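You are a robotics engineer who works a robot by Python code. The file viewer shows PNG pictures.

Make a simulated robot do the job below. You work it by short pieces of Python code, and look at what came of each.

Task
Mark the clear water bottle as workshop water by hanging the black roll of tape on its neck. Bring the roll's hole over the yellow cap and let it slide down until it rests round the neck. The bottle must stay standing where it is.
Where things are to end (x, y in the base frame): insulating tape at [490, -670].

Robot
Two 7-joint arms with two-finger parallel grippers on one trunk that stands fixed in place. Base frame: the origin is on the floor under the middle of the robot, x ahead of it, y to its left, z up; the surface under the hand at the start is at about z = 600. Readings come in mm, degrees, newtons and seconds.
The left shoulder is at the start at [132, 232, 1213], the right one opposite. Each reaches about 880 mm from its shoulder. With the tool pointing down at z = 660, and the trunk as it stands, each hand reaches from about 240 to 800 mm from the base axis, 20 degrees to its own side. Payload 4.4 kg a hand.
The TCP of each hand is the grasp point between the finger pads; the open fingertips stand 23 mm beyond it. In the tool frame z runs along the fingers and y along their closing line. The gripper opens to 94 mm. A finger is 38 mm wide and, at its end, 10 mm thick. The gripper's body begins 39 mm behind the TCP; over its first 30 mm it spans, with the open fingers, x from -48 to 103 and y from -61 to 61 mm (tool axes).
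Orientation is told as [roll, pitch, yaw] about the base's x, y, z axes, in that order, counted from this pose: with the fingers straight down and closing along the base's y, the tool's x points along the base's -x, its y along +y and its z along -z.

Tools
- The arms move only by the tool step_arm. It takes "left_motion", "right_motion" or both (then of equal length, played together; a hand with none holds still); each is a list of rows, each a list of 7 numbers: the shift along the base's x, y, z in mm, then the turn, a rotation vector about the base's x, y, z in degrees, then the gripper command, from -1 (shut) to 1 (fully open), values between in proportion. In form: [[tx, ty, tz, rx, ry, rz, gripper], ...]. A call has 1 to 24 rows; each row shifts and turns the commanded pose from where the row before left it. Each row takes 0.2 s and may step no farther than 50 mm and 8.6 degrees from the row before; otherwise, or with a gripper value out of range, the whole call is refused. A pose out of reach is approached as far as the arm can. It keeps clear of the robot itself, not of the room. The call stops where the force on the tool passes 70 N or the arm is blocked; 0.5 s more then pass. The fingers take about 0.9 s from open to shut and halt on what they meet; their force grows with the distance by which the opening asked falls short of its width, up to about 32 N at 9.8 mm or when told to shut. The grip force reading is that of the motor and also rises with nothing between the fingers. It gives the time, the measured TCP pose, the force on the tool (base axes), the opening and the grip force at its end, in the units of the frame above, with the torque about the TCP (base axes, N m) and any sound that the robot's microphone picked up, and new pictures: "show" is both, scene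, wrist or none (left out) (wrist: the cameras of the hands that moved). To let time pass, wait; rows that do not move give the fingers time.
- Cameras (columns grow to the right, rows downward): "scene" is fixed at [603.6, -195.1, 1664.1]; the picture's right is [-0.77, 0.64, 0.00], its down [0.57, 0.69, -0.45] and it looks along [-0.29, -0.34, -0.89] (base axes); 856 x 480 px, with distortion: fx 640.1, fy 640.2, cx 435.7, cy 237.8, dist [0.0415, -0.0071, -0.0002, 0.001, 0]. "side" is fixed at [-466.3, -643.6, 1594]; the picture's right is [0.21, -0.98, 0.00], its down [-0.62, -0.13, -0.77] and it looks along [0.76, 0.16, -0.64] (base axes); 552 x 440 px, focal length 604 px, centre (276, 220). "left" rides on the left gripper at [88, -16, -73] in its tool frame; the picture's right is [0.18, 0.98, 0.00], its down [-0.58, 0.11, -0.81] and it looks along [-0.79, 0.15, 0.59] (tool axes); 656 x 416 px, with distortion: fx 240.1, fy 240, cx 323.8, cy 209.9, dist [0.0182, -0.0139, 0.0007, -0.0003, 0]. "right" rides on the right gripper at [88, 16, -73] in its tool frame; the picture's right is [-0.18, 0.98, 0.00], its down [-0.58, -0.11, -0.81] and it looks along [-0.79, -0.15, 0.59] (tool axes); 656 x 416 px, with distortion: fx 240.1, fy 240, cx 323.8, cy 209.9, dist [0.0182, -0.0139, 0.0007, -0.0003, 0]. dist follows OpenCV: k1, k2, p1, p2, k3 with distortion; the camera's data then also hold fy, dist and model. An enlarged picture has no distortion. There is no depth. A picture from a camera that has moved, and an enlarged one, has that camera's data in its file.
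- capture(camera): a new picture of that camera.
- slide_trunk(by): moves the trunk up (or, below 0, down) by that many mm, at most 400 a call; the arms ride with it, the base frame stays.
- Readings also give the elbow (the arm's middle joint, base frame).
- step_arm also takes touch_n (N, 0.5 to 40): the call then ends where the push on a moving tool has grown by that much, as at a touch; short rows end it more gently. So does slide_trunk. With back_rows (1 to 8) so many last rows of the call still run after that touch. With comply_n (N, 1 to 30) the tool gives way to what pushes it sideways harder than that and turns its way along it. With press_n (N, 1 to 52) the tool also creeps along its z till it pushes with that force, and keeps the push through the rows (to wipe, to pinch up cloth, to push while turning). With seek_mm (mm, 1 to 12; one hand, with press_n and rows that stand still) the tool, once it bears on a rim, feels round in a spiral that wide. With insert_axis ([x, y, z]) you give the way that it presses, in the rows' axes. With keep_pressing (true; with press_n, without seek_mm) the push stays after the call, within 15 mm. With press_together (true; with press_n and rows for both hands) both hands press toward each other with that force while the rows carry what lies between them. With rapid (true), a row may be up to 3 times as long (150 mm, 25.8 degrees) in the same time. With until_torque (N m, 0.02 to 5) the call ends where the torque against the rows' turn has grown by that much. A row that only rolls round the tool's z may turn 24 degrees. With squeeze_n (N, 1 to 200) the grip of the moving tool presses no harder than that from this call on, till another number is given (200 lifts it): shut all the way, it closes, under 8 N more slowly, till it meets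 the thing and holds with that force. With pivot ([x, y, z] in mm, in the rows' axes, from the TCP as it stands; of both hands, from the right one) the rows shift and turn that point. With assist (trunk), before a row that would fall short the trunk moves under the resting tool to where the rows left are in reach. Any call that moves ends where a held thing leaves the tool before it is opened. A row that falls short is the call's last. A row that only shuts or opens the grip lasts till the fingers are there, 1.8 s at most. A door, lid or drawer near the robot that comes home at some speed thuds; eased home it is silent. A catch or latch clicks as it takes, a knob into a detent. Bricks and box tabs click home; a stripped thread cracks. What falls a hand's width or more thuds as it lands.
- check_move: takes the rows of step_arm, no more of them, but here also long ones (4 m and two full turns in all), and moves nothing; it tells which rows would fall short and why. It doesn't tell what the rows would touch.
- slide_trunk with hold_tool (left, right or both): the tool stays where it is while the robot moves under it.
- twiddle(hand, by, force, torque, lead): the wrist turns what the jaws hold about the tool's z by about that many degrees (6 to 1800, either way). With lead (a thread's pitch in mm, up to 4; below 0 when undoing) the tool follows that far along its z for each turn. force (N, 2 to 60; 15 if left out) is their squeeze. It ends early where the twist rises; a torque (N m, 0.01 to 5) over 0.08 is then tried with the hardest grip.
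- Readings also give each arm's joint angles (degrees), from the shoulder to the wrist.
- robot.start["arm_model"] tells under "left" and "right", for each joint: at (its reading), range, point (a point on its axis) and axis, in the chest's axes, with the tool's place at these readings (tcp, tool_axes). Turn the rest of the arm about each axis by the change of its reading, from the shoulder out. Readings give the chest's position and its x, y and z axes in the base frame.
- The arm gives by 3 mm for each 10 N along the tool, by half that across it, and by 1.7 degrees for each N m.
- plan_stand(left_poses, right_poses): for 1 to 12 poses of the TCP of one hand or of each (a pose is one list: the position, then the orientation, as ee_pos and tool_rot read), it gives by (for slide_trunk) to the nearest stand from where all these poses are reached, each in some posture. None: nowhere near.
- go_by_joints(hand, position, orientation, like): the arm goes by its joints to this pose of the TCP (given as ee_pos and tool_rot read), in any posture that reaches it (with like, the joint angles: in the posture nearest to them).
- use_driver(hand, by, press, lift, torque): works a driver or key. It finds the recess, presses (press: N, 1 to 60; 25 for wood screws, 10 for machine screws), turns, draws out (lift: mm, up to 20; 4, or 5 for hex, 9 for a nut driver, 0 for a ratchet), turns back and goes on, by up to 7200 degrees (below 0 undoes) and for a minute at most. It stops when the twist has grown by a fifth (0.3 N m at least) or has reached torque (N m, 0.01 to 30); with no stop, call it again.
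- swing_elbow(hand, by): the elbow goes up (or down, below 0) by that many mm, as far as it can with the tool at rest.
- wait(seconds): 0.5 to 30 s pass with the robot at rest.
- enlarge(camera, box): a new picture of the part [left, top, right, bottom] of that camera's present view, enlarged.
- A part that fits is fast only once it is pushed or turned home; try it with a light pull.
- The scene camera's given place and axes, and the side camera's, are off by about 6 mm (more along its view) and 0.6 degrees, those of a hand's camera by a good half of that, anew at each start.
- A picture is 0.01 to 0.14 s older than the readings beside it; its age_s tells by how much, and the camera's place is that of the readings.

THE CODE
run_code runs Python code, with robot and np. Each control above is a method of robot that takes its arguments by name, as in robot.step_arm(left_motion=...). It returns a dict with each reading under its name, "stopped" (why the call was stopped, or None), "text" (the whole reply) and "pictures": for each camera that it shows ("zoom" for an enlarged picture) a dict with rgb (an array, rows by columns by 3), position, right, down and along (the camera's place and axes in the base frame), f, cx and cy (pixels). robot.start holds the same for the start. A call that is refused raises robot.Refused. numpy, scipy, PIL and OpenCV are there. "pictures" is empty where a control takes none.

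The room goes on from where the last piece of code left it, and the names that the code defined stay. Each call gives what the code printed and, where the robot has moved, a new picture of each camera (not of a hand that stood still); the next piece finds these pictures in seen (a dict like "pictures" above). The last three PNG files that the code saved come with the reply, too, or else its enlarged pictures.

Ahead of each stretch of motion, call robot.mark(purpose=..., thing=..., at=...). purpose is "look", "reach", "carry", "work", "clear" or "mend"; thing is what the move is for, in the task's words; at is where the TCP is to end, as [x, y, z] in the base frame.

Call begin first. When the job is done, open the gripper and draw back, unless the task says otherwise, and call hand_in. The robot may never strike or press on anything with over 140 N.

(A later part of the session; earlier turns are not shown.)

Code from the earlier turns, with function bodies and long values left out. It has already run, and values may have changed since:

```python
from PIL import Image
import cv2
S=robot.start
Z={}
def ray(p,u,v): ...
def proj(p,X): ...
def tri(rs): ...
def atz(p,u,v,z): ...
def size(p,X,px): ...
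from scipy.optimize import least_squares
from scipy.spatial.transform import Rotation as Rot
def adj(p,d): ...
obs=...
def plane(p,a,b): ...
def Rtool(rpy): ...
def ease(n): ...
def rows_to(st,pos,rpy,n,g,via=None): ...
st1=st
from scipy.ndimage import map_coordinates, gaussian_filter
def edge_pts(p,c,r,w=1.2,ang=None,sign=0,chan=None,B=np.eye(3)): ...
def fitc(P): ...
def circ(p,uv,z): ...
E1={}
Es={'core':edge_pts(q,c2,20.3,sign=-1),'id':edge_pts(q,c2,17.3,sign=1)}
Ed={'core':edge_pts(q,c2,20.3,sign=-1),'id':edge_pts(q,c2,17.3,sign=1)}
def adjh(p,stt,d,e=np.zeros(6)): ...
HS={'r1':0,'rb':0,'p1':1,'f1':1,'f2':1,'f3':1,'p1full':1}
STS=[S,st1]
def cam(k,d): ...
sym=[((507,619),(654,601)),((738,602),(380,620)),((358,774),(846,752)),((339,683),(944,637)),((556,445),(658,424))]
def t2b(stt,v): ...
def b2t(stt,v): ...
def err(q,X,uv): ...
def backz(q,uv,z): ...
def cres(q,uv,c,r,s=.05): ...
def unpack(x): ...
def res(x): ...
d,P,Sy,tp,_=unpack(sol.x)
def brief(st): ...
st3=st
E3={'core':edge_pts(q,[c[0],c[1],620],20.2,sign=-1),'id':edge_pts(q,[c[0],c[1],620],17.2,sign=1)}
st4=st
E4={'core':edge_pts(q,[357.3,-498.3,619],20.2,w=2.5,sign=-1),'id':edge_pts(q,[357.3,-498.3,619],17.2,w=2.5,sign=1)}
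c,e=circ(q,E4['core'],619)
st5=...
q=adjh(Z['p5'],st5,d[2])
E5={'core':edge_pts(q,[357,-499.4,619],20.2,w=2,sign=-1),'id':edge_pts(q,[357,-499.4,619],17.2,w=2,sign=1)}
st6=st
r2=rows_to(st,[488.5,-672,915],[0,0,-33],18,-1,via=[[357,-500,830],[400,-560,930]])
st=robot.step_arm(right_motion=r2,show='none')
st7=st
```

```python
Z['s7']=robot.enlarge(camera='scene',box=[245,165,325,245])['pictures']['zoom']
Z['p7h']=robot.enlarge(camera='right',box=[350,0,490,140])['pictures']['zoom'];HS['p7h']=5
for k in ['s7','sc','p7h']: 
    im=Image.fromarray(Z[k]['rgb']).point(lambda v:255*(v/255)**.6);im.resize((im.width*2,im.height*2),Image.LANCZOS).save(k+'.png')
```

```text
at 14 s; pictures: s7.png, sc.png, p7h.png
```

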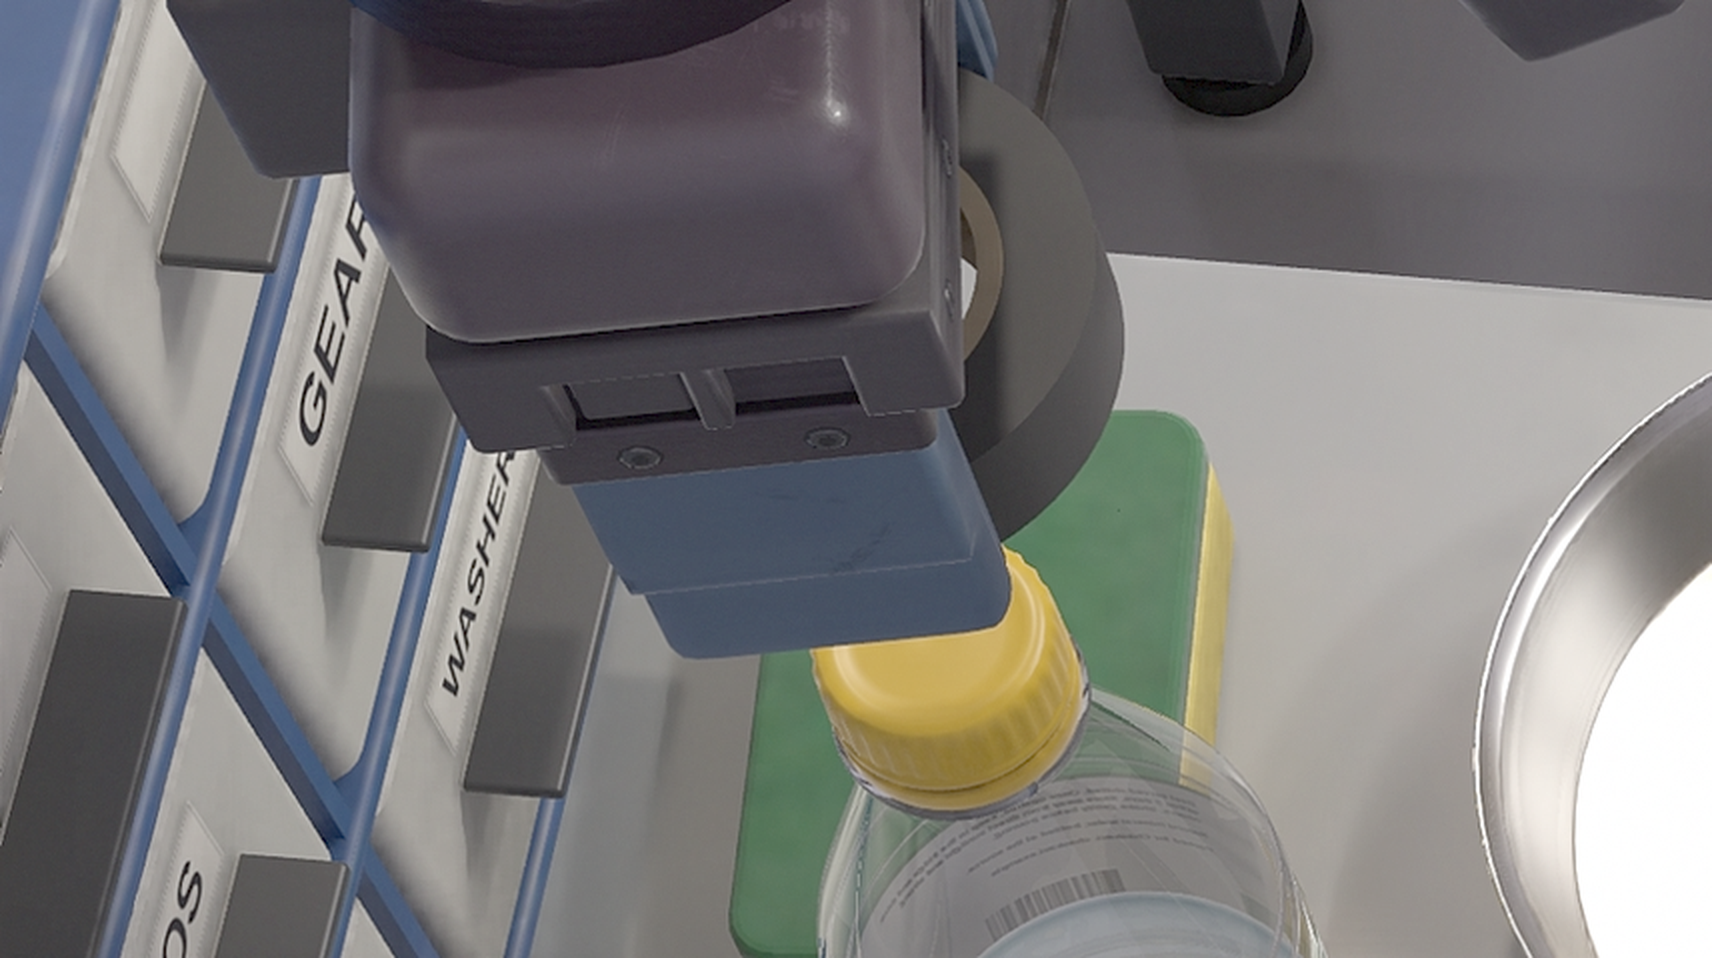

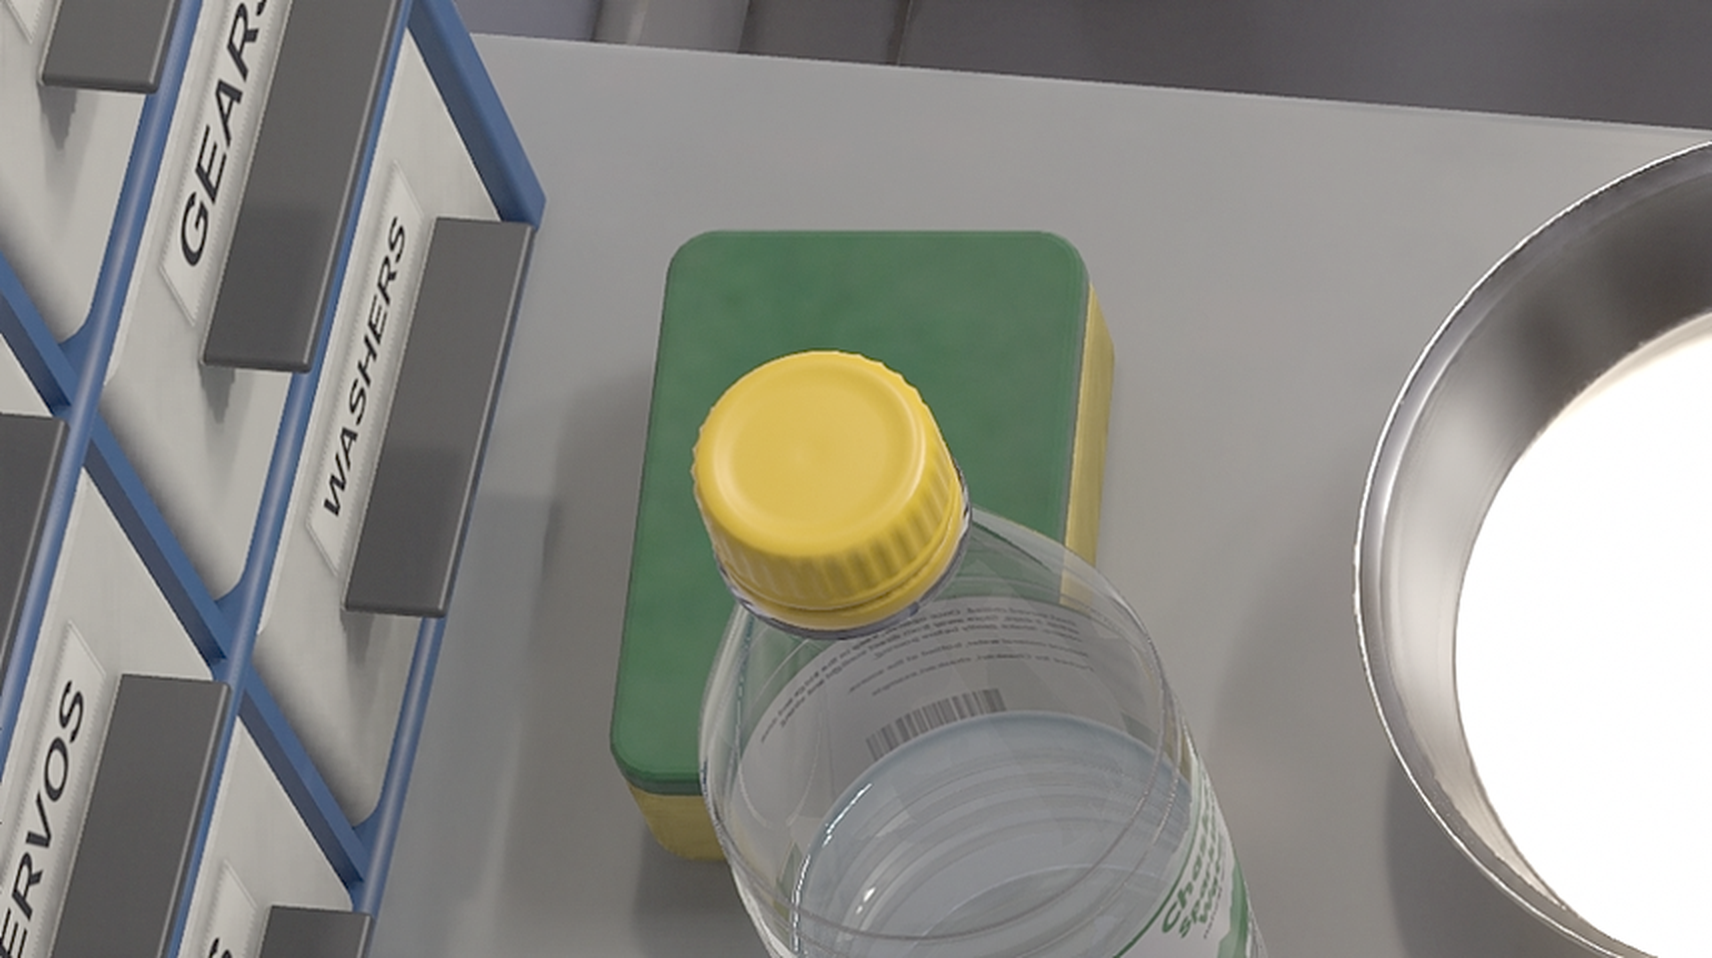

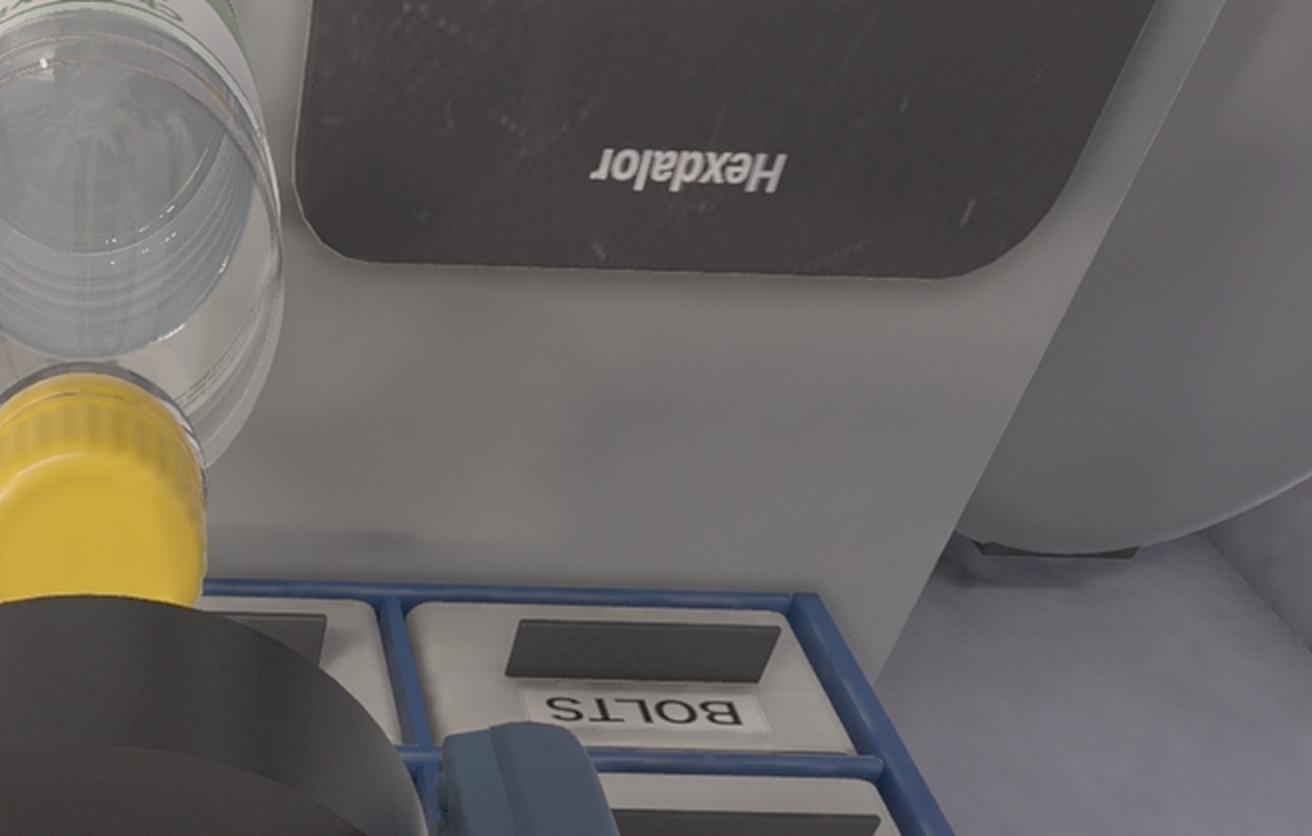

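```python
def ycont(k,seed):
    im=Z[k]['rgb'].astype(float);y=gaussian_filter(im[...,0]-im[...,2],0.7)
    thr=0.45*np.median(y[seed[1]-5:seed[1]+5,seed[0]-5:seed[0]+5])
    m=(y>thr*0.8).astype(np.uint8);m=cv2.morphologyEx(m,cv2.MORPH_CLOSE,np.ones((7,7),np.uint8))
    n,l=cv2.connectedComponents(m);m=(l==l[seed[1],seed[0]]).astype(np.uint8)
    c=max(cv2.findContours(m,cv2.RETR_EXTERNAL,cv2.CHAIN_APPROX_NONE)[0],key=len)[:,0].astype(float)+.5
    return c
YC={'sc':ycont('sc',(407,222)),'dc':ycont('dc',(295,124)),'rb':ycont('rb',(240,317)),'p7c':ycont('p7c',(320,200))}
SUP={}
for k,c in YC.items():
    a=np.radians(np.arange(0,360,10));n=np.c_[np.cos(a),np.sin(a)];h=(c@n.T);pt=c[h.argmax(0)];h=h.max(0)+.4
    ok=pt[:,1]<258 if k=='p7c' else np.ones(len(a),bool)
    SUP[k]=(n[ok],h[ok]);print(k,ok.sum())
aa=np.radians(np.arange(0,360,3));U=np.c_[np.cos(aa),np.sin(aa),0*aa]
def capmodel(c,R,rf,H,R2):
    prof=[(R-rf+rf*np.sin(t),-rf+rf*np.cos(t)) for t in np.linspace(0,np.pi/2,7)]+[(R,-H+5),(R2,-H)]
    return np.concatenate([c+r*U+[0,0,z] for r,z in prof])
# held roll
Rt7=Rtool(st7['right_tool_rot'])
q=adjh(Z['p7'],st7,d[2]);h0=t2b(st7,[0.5,0,7.3])
E7={'core':edge_pts(q,h0,20.2,w=1.4,sign=-1,chan=[1,0,-1]),'id':edge_pts(q,h0,17.2,w=1.4,sign=1,chan=[1,0,0],ang=np.arange(-110,40,4))}
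for k in E7:print(k,len(E7[k]),circ(q,E7[k],h0[2]),h0)
q=adjh(Z['p6'],st6,d[2]);h6=t2b(st6,[0.5,0,7.3])
E6={'core':edge_pts(q,h6,20.2,w=1.4,sign=-1)};c,e=circ(q,E6['core'],h6[2]);print(c,e,b2t(st6,[c[0],c[1],h6[2]]))
obs['H'].append(('p7h',344,85))
obs['W1']=[('sc',265.5,111.5),('p7',113.5,97),('r1',71.5,147),('d1',1086/2,507/2)]
obs['W2']=[('sc',222,306),('p7',224.5,100),('d1',965/2,414/2),('r1',166,195.5)]
obs['B1']=[('p7h',390.5,313.5),('s1',231,388),('r1',416.5,326.5),('dc',66,122)]
obs['B2']=[('p7h',260.5,310),('s1',251,303.5),('r1',356,294.5)]
obs.pop('cap',None);names=list(obs)
HS['p6']=4
def res(x,split=False):
    d,P,Sy,tp,ex=unpack(x);cp=ex[:7];tp2=ex[7:9];hd=ex[9:12];ro=ex[12]
    sig=np.array([[6,6,6,.5,.5,.5]]*2+[[2,2,2,.3,.3,.3]]+[[.6,.6,.6,.12,.12,.12]]*len(STS))
    Q={k:cam(k,d) for k in Z if k in HS or k[0] in 'sd'};R={}
    R['prior']=list((d/sig).ravel())
    for n,X in zip(names,P):
        R[n]=[]
        for k,u,v in obs[n]: R[n]+=list(err(Q[k],X,[u,v])/0.5)
    R['flat']=[(P[0,2]-P[i,2])/0.3 for i in (1,2,3,4)]
    r=R['sym']=[]
    d1=d.copy();d1[3:]=0;F={k:cam(k,d1) for k in('f1','f2')}
    for (a,b),X in zip(sym,Sy):
        r+=list(err(F['f1'],t2b(st1,X*[1,-1,1]),np.array(a)/2)/.25)+list(err(F['f2'],t2b(st1,X),np.array(b)/2)/.25)
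    for k,X,uv in [('f1',[18.7,-47.2,22.7],(695,76)),('f1',[-18.7,-47.2,22.7],(822,270)),('f2',[18.7,47.2,22.7],(515,68)),('f2',[-18.7,47.2,22.7],(482,278))]:
        r+=list(err(F[k],t2b(st1,X),np.array(uv)/2)/.7)
    r=R['tape']=[]
    for k,E in(('p1',E1),('st',Es),('dt',Ed)):
        r+=cres(Q[k],E['core'],tp[:3],tp[3],.1)+cres(Q[k],E['id'],tp[:3],tp[4],.1)
    r=R['tape2']=[]
    for k,E in(('p4',E4),('p5',E5)):
        r+=cres(Q[k],E['core'],np.r_[tp2,tp[2]],tp[3],.1)
    r+=cres(Q['p3'],E3['id'],np.r_[tp2,tp[2]],tp[4],.1)
    r+=cres(Q['p1'],E1['od'],tp[:3],ro,.1)
    M=capmodel(cp[:3],*cp[3:])
    for k,(n,h) in SUP.items():
        q=Q[k];R['cap'+k]=list(((proj(q,M)@n.T).max(0)-h)*((cp[:3]-q['position'])@q['along'])/q['f']/.3)
    # tool frame at pose 7 as corrected
    e=d[3+5];Re=Rot.from_rotvec(np.radians(e[3:])).as_matrix();c7=cam('p7',d1)['position']
    T7=lambda v:c7+e[:3]+Re@(t2b(st7,v)-c7)
    hc=T7(hd)
    R['held']=cres(Q['p7'],E7['core'],hc,tp[3],.15)+[hd[1]/.3]
    R['helds']=cres(Q['s7'],np.array([(1002,250),(985,190),(983,330)])/2,hc,tp[3],.4)+cres(Q['s7'],np.array([(1010,92),(1060,145),(1088,205),(1090,310),(1050,398),(1000,443)])/2,hc,ro,.4)+cres(Q['s7'],np.array([(1124,340),(1105,425),(1065,487),(1020,527)])/2,hc-[0,0,19],ro,.4)
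    r=R['grip']=[]
    for X,uv in((Sy[0],(951,298)),(Sy[1],(948,155)),(Sy[2],(928,306)),(Sy[2]*[-1,1,1],(426,356))):
        r+=list(err(Q['s7'],T7(X),np.array(uv)/2)/.5)
    if split: return R,hc
    return np.concatenate([np.array(v) for v in R.values()])
x0=np.r_[d[:3].ravel(),np.zeros(6*len(STS)),np.concatenate([tri([ray(Z[k],u,v) for k,u,v in obs[n]])[0] for n in names]),Sy.ravel(),tp,[488.5,-672.4,815.6,15.5,2,19,15.5],[357,-499],[.5,0,7.3],30.67]
sol=least_squares(res,x0,x_scale='jac',loss='soft_l1',max_nfev=40);d2,P,Sy2,tp2_,ex=unpack(sol.x);print(sol.cost);print(d2);print(tp2_,ex)
R,hc=res(sol.x,True);print({k:round(float(np.sqrt(np.mean(np.square(v)))),2) for k,v in R.items()});print('held',hc,'offset',ex[:3]-hc)
J=sol.jac;Cv=np.linalg.inv(J.T@J)
def off(x): return unpack(x)[4][:3]-res(x,True)[1]
G=np.array([(off(sol.x+1e-3*np.eye(len(x0))[i])-off(sol.x))/1e-3 for i in range(len(x0))]).T;print('sd',np.sqrt(np.diag(G@Cv@G.T)))
```

```text
sc 36
dc 36
rb 36
p7c 22
core 90 (array([ 486.23, -668.92,   19.95]), np.float64(0.043148710944802104)) [ 485.59 -668.44  908.4 ]
id 32 (array([ 487.54, -669.75,   15.61]), np.float64(0.2828378298149925)) [ 485.59 -668.44  908.4 ]
[ 357.22 -499.61   20.24] 0.019480826391863104 [0.31 0.72 7.3 ]
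60.22305242493124
[[ 1.54  2.86  9.03  0.7  -0.64  0.19]
 [-0.46  0.26 -4.53  0.13  0.12  0.16]
 [-0.17 -0.65 -3.31  0.15  0.2  -0.25]
 [ 0.44 -0.28 -0.24 -0.05 -0.01  0.07]
 [-0.04  0.01 -0.27  0.08  0.06  0.02]
 [ 0.06  0.08  0.38 -0.04 -0.02  0.01]
 [ 0.16  0.42  0.3   0.01 -0.01  0.02]
 [-0.23 -0.61 -0.11  0.01  0.05 -0.03]
 [-0.39  0.23 -0.02  0.03  0.   -0.08]]
[ 370.64 -456.51  619.61   20.33   17.28] [ 490.07 -673.22  818.35   15.51    4.44   20.32   15.5   356.81 -497.94
   -0.12    0.39    7.55   30.93]
{'prior': 0.57, 'A': 0.33, 'B': 0.35, 'C': 0.27, 'D': 0.31, 'H': 0.49, 'S1': 0.85, 'S2': 0.89, 'T': 0.68, 'W1': 1.24, 'W2': 0.59, 'B1': 0.36, 'B2': 1.09, 'flat': 0.14, 'sym': 0.93, 'tape': 0.08, 'tape2': 0.21, 'capsc': 0.33, 'capdc': 0.31, 'caprb': 0.48, 'capp7c': 0.25, 'held': 0.21, 'helds': 1.0, 'grip': 2.42}
held [ 485.84 -668.27  908.09] offset [  4.23  -4.95 -89.74]
sd [0.23 0.27 0.99]
at 14 s; pictures: none, as the robot has not moved
```

```python
print(np.array(R['grip']),np.array(R['helds']))
for drop in (['grip'],['grip','helds'],['grip','capdc','caprb']):
    f=lambda x:np.concatenate([np.array(v) for k,v in res(x,True)[0].items() if k not in drop])
    s=least_squares(f,sol.x,x_scale='jac',loss='soft_l1',max_nfev=15);print(drop,s.cost,off(s.x),unpack(s.x)[4][:12])
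    if drop==['grip']: solg=s
```

```text
[3.14 1.01 2.76 1.07 5.05 0.7  1.06 0.53] [-0.08  1.07 -0.03 -0.32 -0.72 -0.39  1.01  2.77  1.41 -0.38  0.19  0.48
  0.05]
['grip'] 43.444263874191705 [  4.08  -4.93 -89.76] [ 491.22 -674.66  816.66   15.53    4.4    20.32   15.52  357.85 -499.27
   -1.9    -0.04    9.28]
['grip', 'helds'] 39.636640306032994 [  4.35  -5.16 -90.27] [ 491.41 -674.85  816.35   15.55    4.53   20.37   15.55  357.88 -499.31
   -1.86   -0.04    9.23]
['grip', 'capdc', 'caprb'] 36.05094305504363 [  3.9   -4.92 -90.94] [ 491.2  -674.72  815.57   15.46    2.77   18.59   15.58  357.95 -499.35
   -2.     -0.03    9.35]
at 14 s; pictures: none, as the robot has not moved
```

```python
TG=np.array([490.1,-673.65])
robot.mark(purpose='carry',thing='black roll of tape',at=[490.1,-673.6,817])
st=robot.step_arm(right_motion=rows_to(st,[*TG,853],None,6,-1,via=[[*TG,885]]),show='none');brief(st);st8=st
Z['s8']=robot.enlarge(camera='scene',box=[250,175,330,255])['pictures']['zoom']
Z['d8']=robot.enlarge(camera='side',box=[355,180,429,254])['pictures']['zoom']
Z['p8']=robot.enlarge(camera='right',box=[230,50,430,220])['pictures']['zoom']
for k in ['s8','d8','p8']: 
    im=Image.fromarray(Z[k]['rgb']).point(lambda v:255*(v/255)**.6);im.resize((im.width*2,im.height*2),Image.LANCZOS).save(k+'.png')
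```

```text
{'t': 15.8, 'stopped': None, 'right_ee_pos': [493.7, -675.7, 854.1], 'right_tool_rot': [-0.1, -0.1, -33.2], 'right_force': [0.2, 0.4, -0.4], 'right_torque': [-0.01, 0.02, -0.02], 'right_width': 60.8, 'right_gripper_force': 31.8, 'right_elbow': [167.3, -611.6, 1099.9]}
at 16 s; pictures: scene, right, side, s8.png, d8.png, p8.png
```

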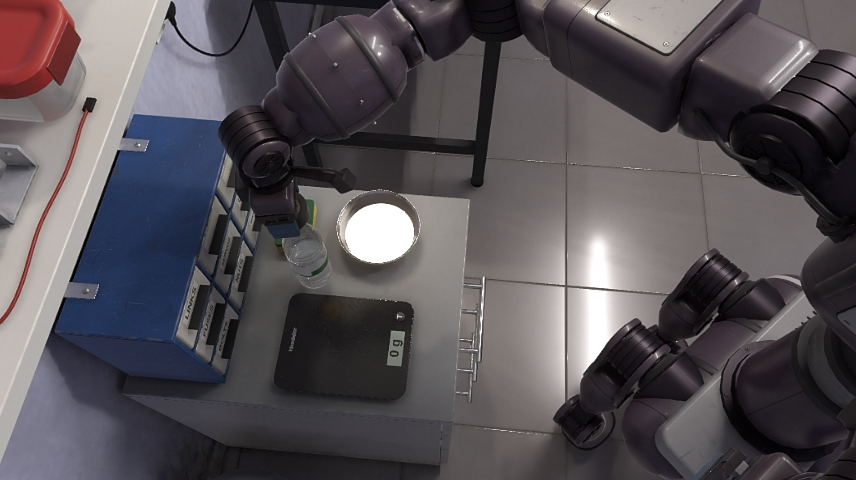

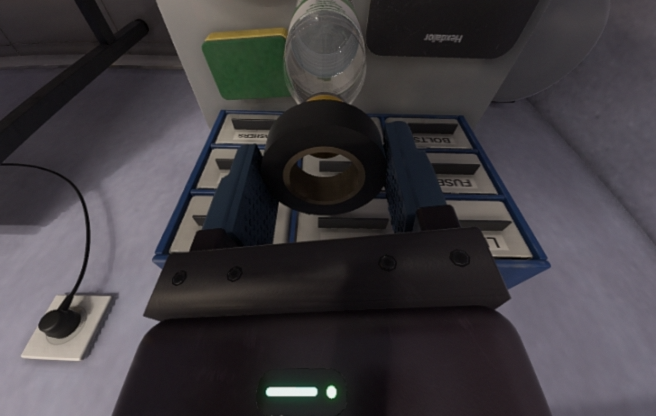

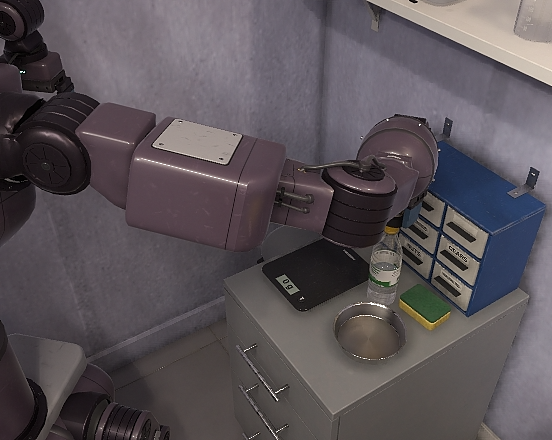

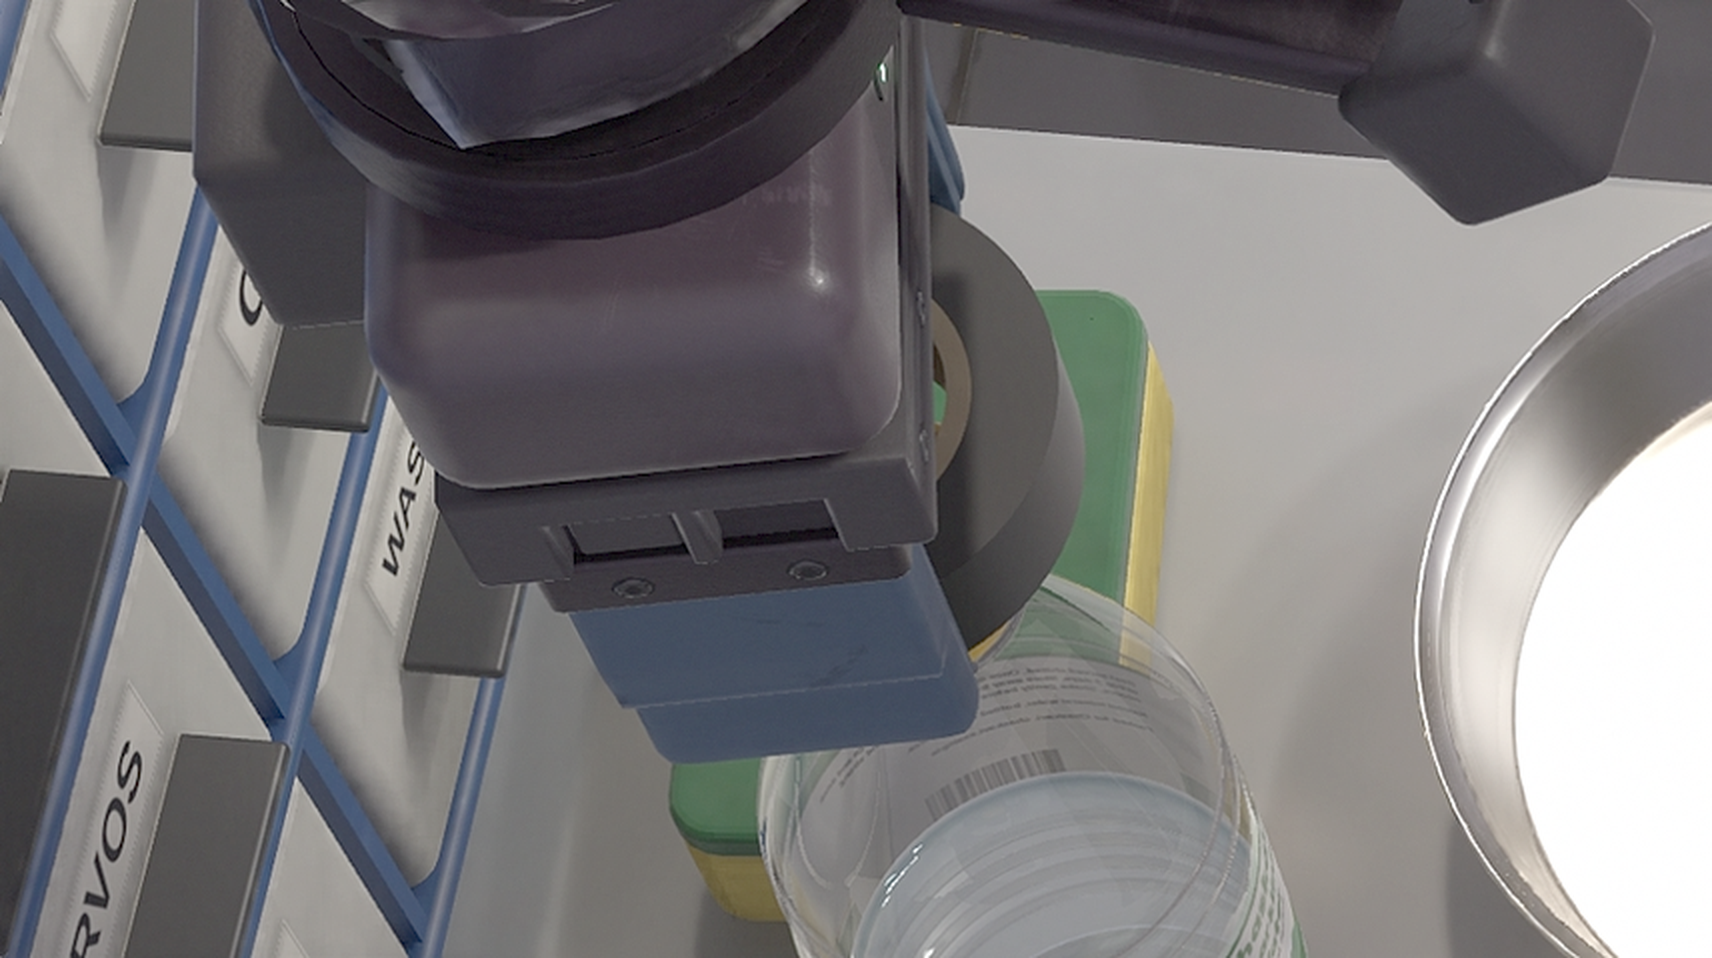

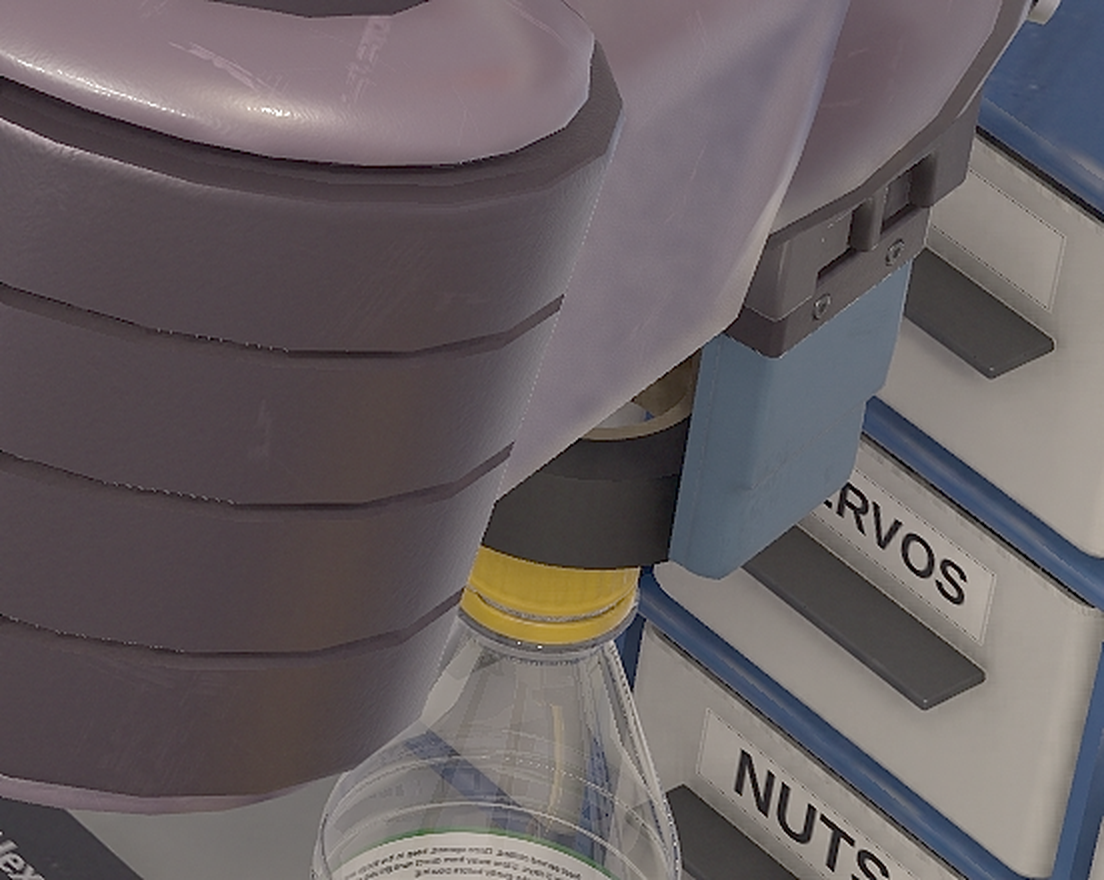

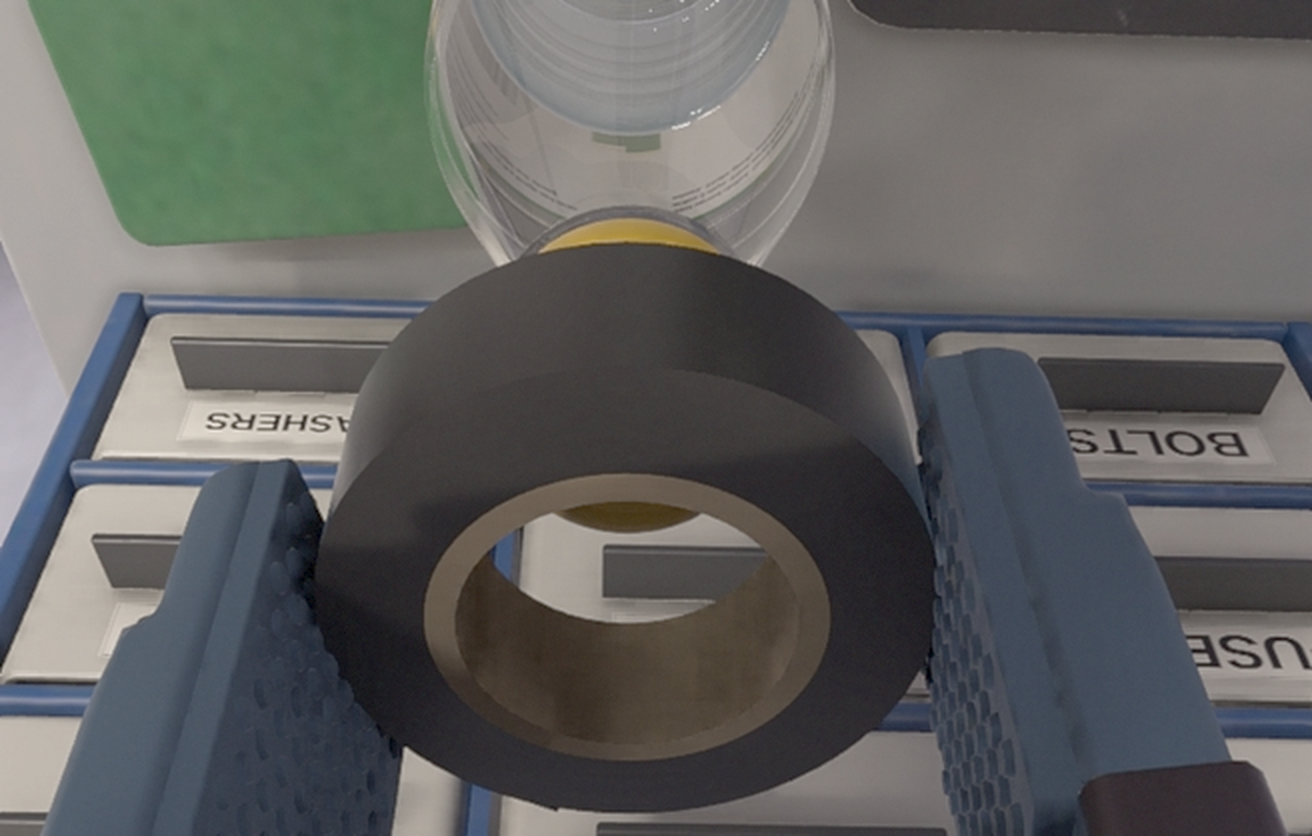

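```python
dg,Pg,Syg,tpg,exg=unpack(solg.x);CAP=exg[:7];HD=exg[9:12];RO=exg[12]
Rg,hc7=res(solg.x,True)
def held(stt): return hc7+t2b(stt,HD)-t2b(st7,HD)
print('by readings',CAP[:3]-held(st8))
def overlay(k,q,stt,name=None):
    im=Image.fromarray(Z[k]['rgb']).point(lambda v:255*(v/255)**.6);im=np.array(im.resize((im.width*2,im.height*2),Image.LANCZOS))
    h=held(stt)
    for c,r,col in[(h,RO,(255,0,0)),(h-[0,0,19],RO,(255,0,0)),(h,tpg[3],(255,0,0)),(h-[0,0,19],tpg[4],(255,0,255)),(CAP[:3]-[0,0,CAP[5]],CAP[6],(0,0,255)),(CAP[:3]-[0,0,1.6],14.5,(0,255,255))]:
        for u,v in proj(q,c+r*U)*2: cv2.circle(im,(int(u),int(v)),1,col,-1)
    Image.fromarray(im).save((name or k)+'.png')
overlay('s8',adj(Z['s8'],dg[0]),st8);overlay('d8',adj(Z['d8'],dg[1]),st8);overlay('p8',adjh(Z['p8'],st8,dg[2],dg[8]),st8)
print(st7['right_joint angles'],st8['right_joint angles'],st7['chest position'],st8['chest position'])
```

```text
by readings [ -3.62   2.07 -28.16]
[4.6, 86.9, -1.4, 85.1, 87.5, -78.5, 29.7] [10.5, 80.2, -8.1, 79.6, 81.7, -76.1, 27.3] [93.5, -0.9, 1181.1] [93.5, -0.9, 1181.1]
at 16 s; pictures: s8.png, d8.png, p8.png
```

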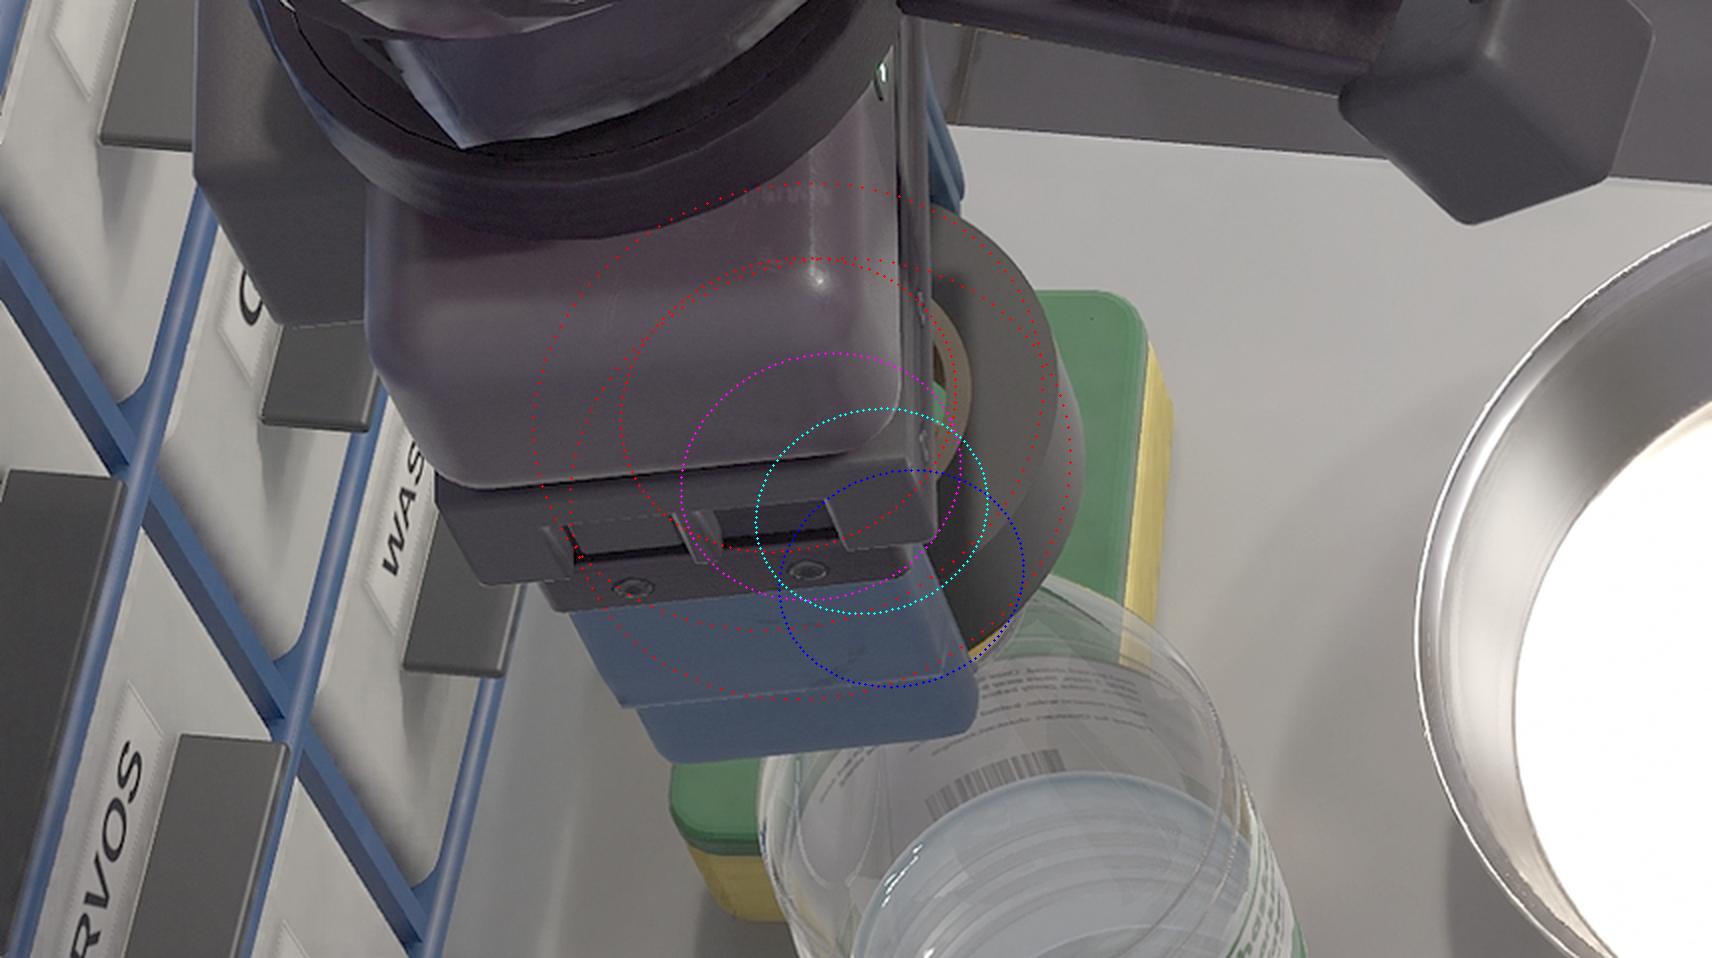

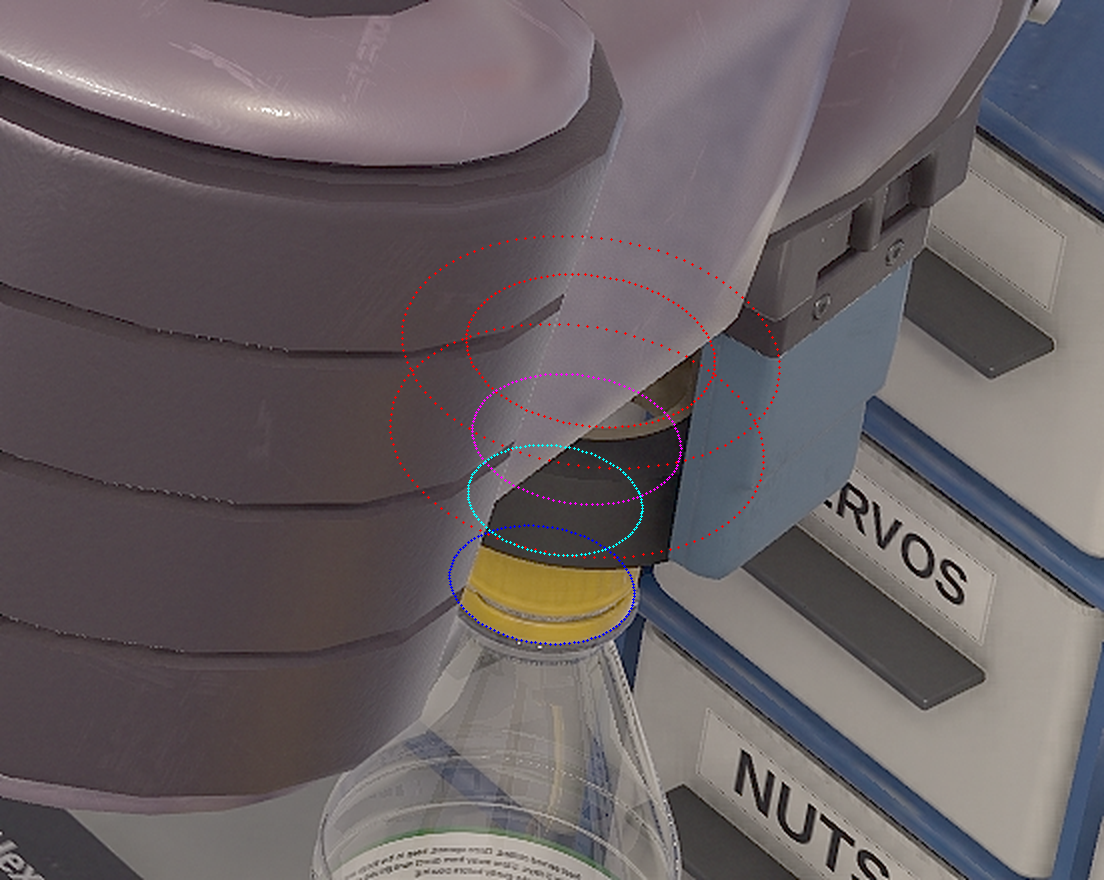

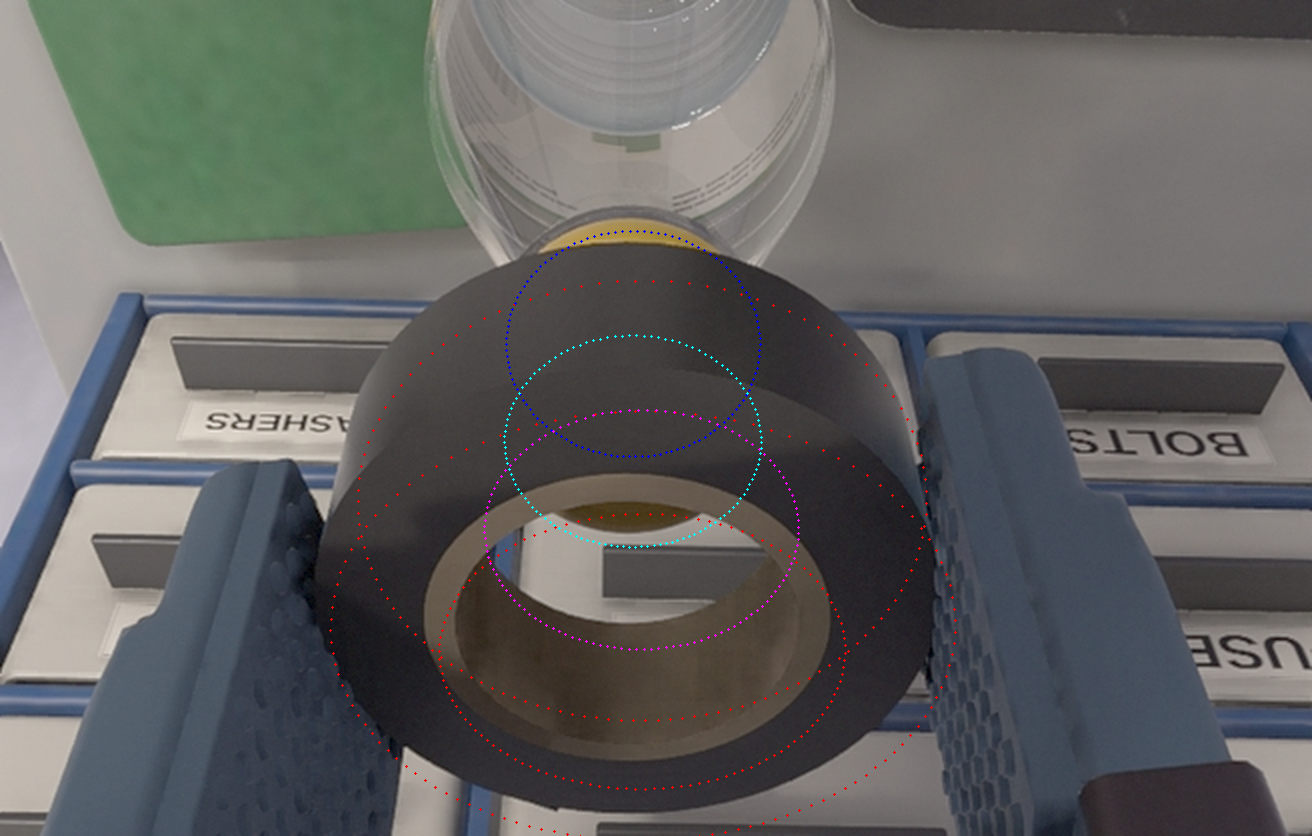

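```python
for k,s_ in[('rb',S),('p1',st1),('p3',st3),('p4',st4),('p5',st5),('p6',st6),('p7',st7),('p7c',st7),('p7h',st7),('p8',st8)]:
    Rt=Rtool(s_['right_tool_rot']);print(k,Z[k]['position'],b2t(s_,Z[k]['position']),(Rt.T@Z[k]['along']*57.3),(Rt.T@Z[k]['right']*57.3),Z[k]['age_s'],Z[k]['f'],Z[k]['cx'],Z[k]['cy'])
r=robot.capture(camera='right');print(r['text'],r['pictures']['right']['position'])
overlay('p7',cam('p7',dg),st7);overlay('s7',cam('s7',dg),st7)
```

```text
rb [ 353.3 -439.8 1121.9] [ 87.97  17.07 -72.08] [-45.33  -8.52  34.  ] [-10.63  56.3   -0.06] 0.047 832.1 756.2 693.8
p1 [ 319.1 -380.2  761.1] [ 88.37  16.56 -71.66] [-45.42  -8.54  33.87] [-10.56  56.32   0.04] 0.022 840.2 327.1 564.4
p3 [ 322.6 -384.2  730.3] [ 88.24  15.69 -71.23] [-45.42  -8.47  33.89] [-10.5   56.33   0.01] 0.021 671.1 421.6 389.8
p4 [ 290.3 -437.9  720.8] [ 87.3   15.93 -70.53] [-45.41  -8.49  33.91] [-10.51  56.33   0.02] 0.041 670.7 310.6 361.7
p5 [ 293.8 -437.6  699.8] [ 87.56  17.79 -73.19] [-45.46  -8.51  33.84] [-10.44  56.34   0.15] 0.035 670.3 310.6 306.1
p6 [ 293.9 -437.6  699.8] [ 87.56  17.79 -73.19] [-45.46  -8.5   33.83] [-10.45  56.34   0.12] 0.021 670.3 310.6 333.9
p7 [ 423.6 -607.9  987.6] [ 85.38  16.58 -72.08] [-45.37  -8.43  33.96] [-10.5   56.33  -0.03] 0.04 592.2 312.6 368.3
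p7c [ 423.6 -607.9  987.6] [ 85.38  16.58 -72.08] [-45.37  -8.43  33.96] [-10.5   56.33  -0.03] 0.04 1436.1 320.7 924.3
p7h [ 423.6 -607.9  987.6] [ 85.38  16.58 -72.08] [-45.37  -8.43  33.96] [-10.5   56.33  -0.03] 0.04 714.0 41.7 625.2
p8 [ 428.6 -614.1  923.7] [ 88.08  15.78 -69.78] [-45.36  -8.54  33.95] [-10.57  56.32   0.05] 0.044 592.5 312.6 393.1
taken [ 428.6 -614.1  923.7]
at 16 s; pictures: p7.png, s7.png
```

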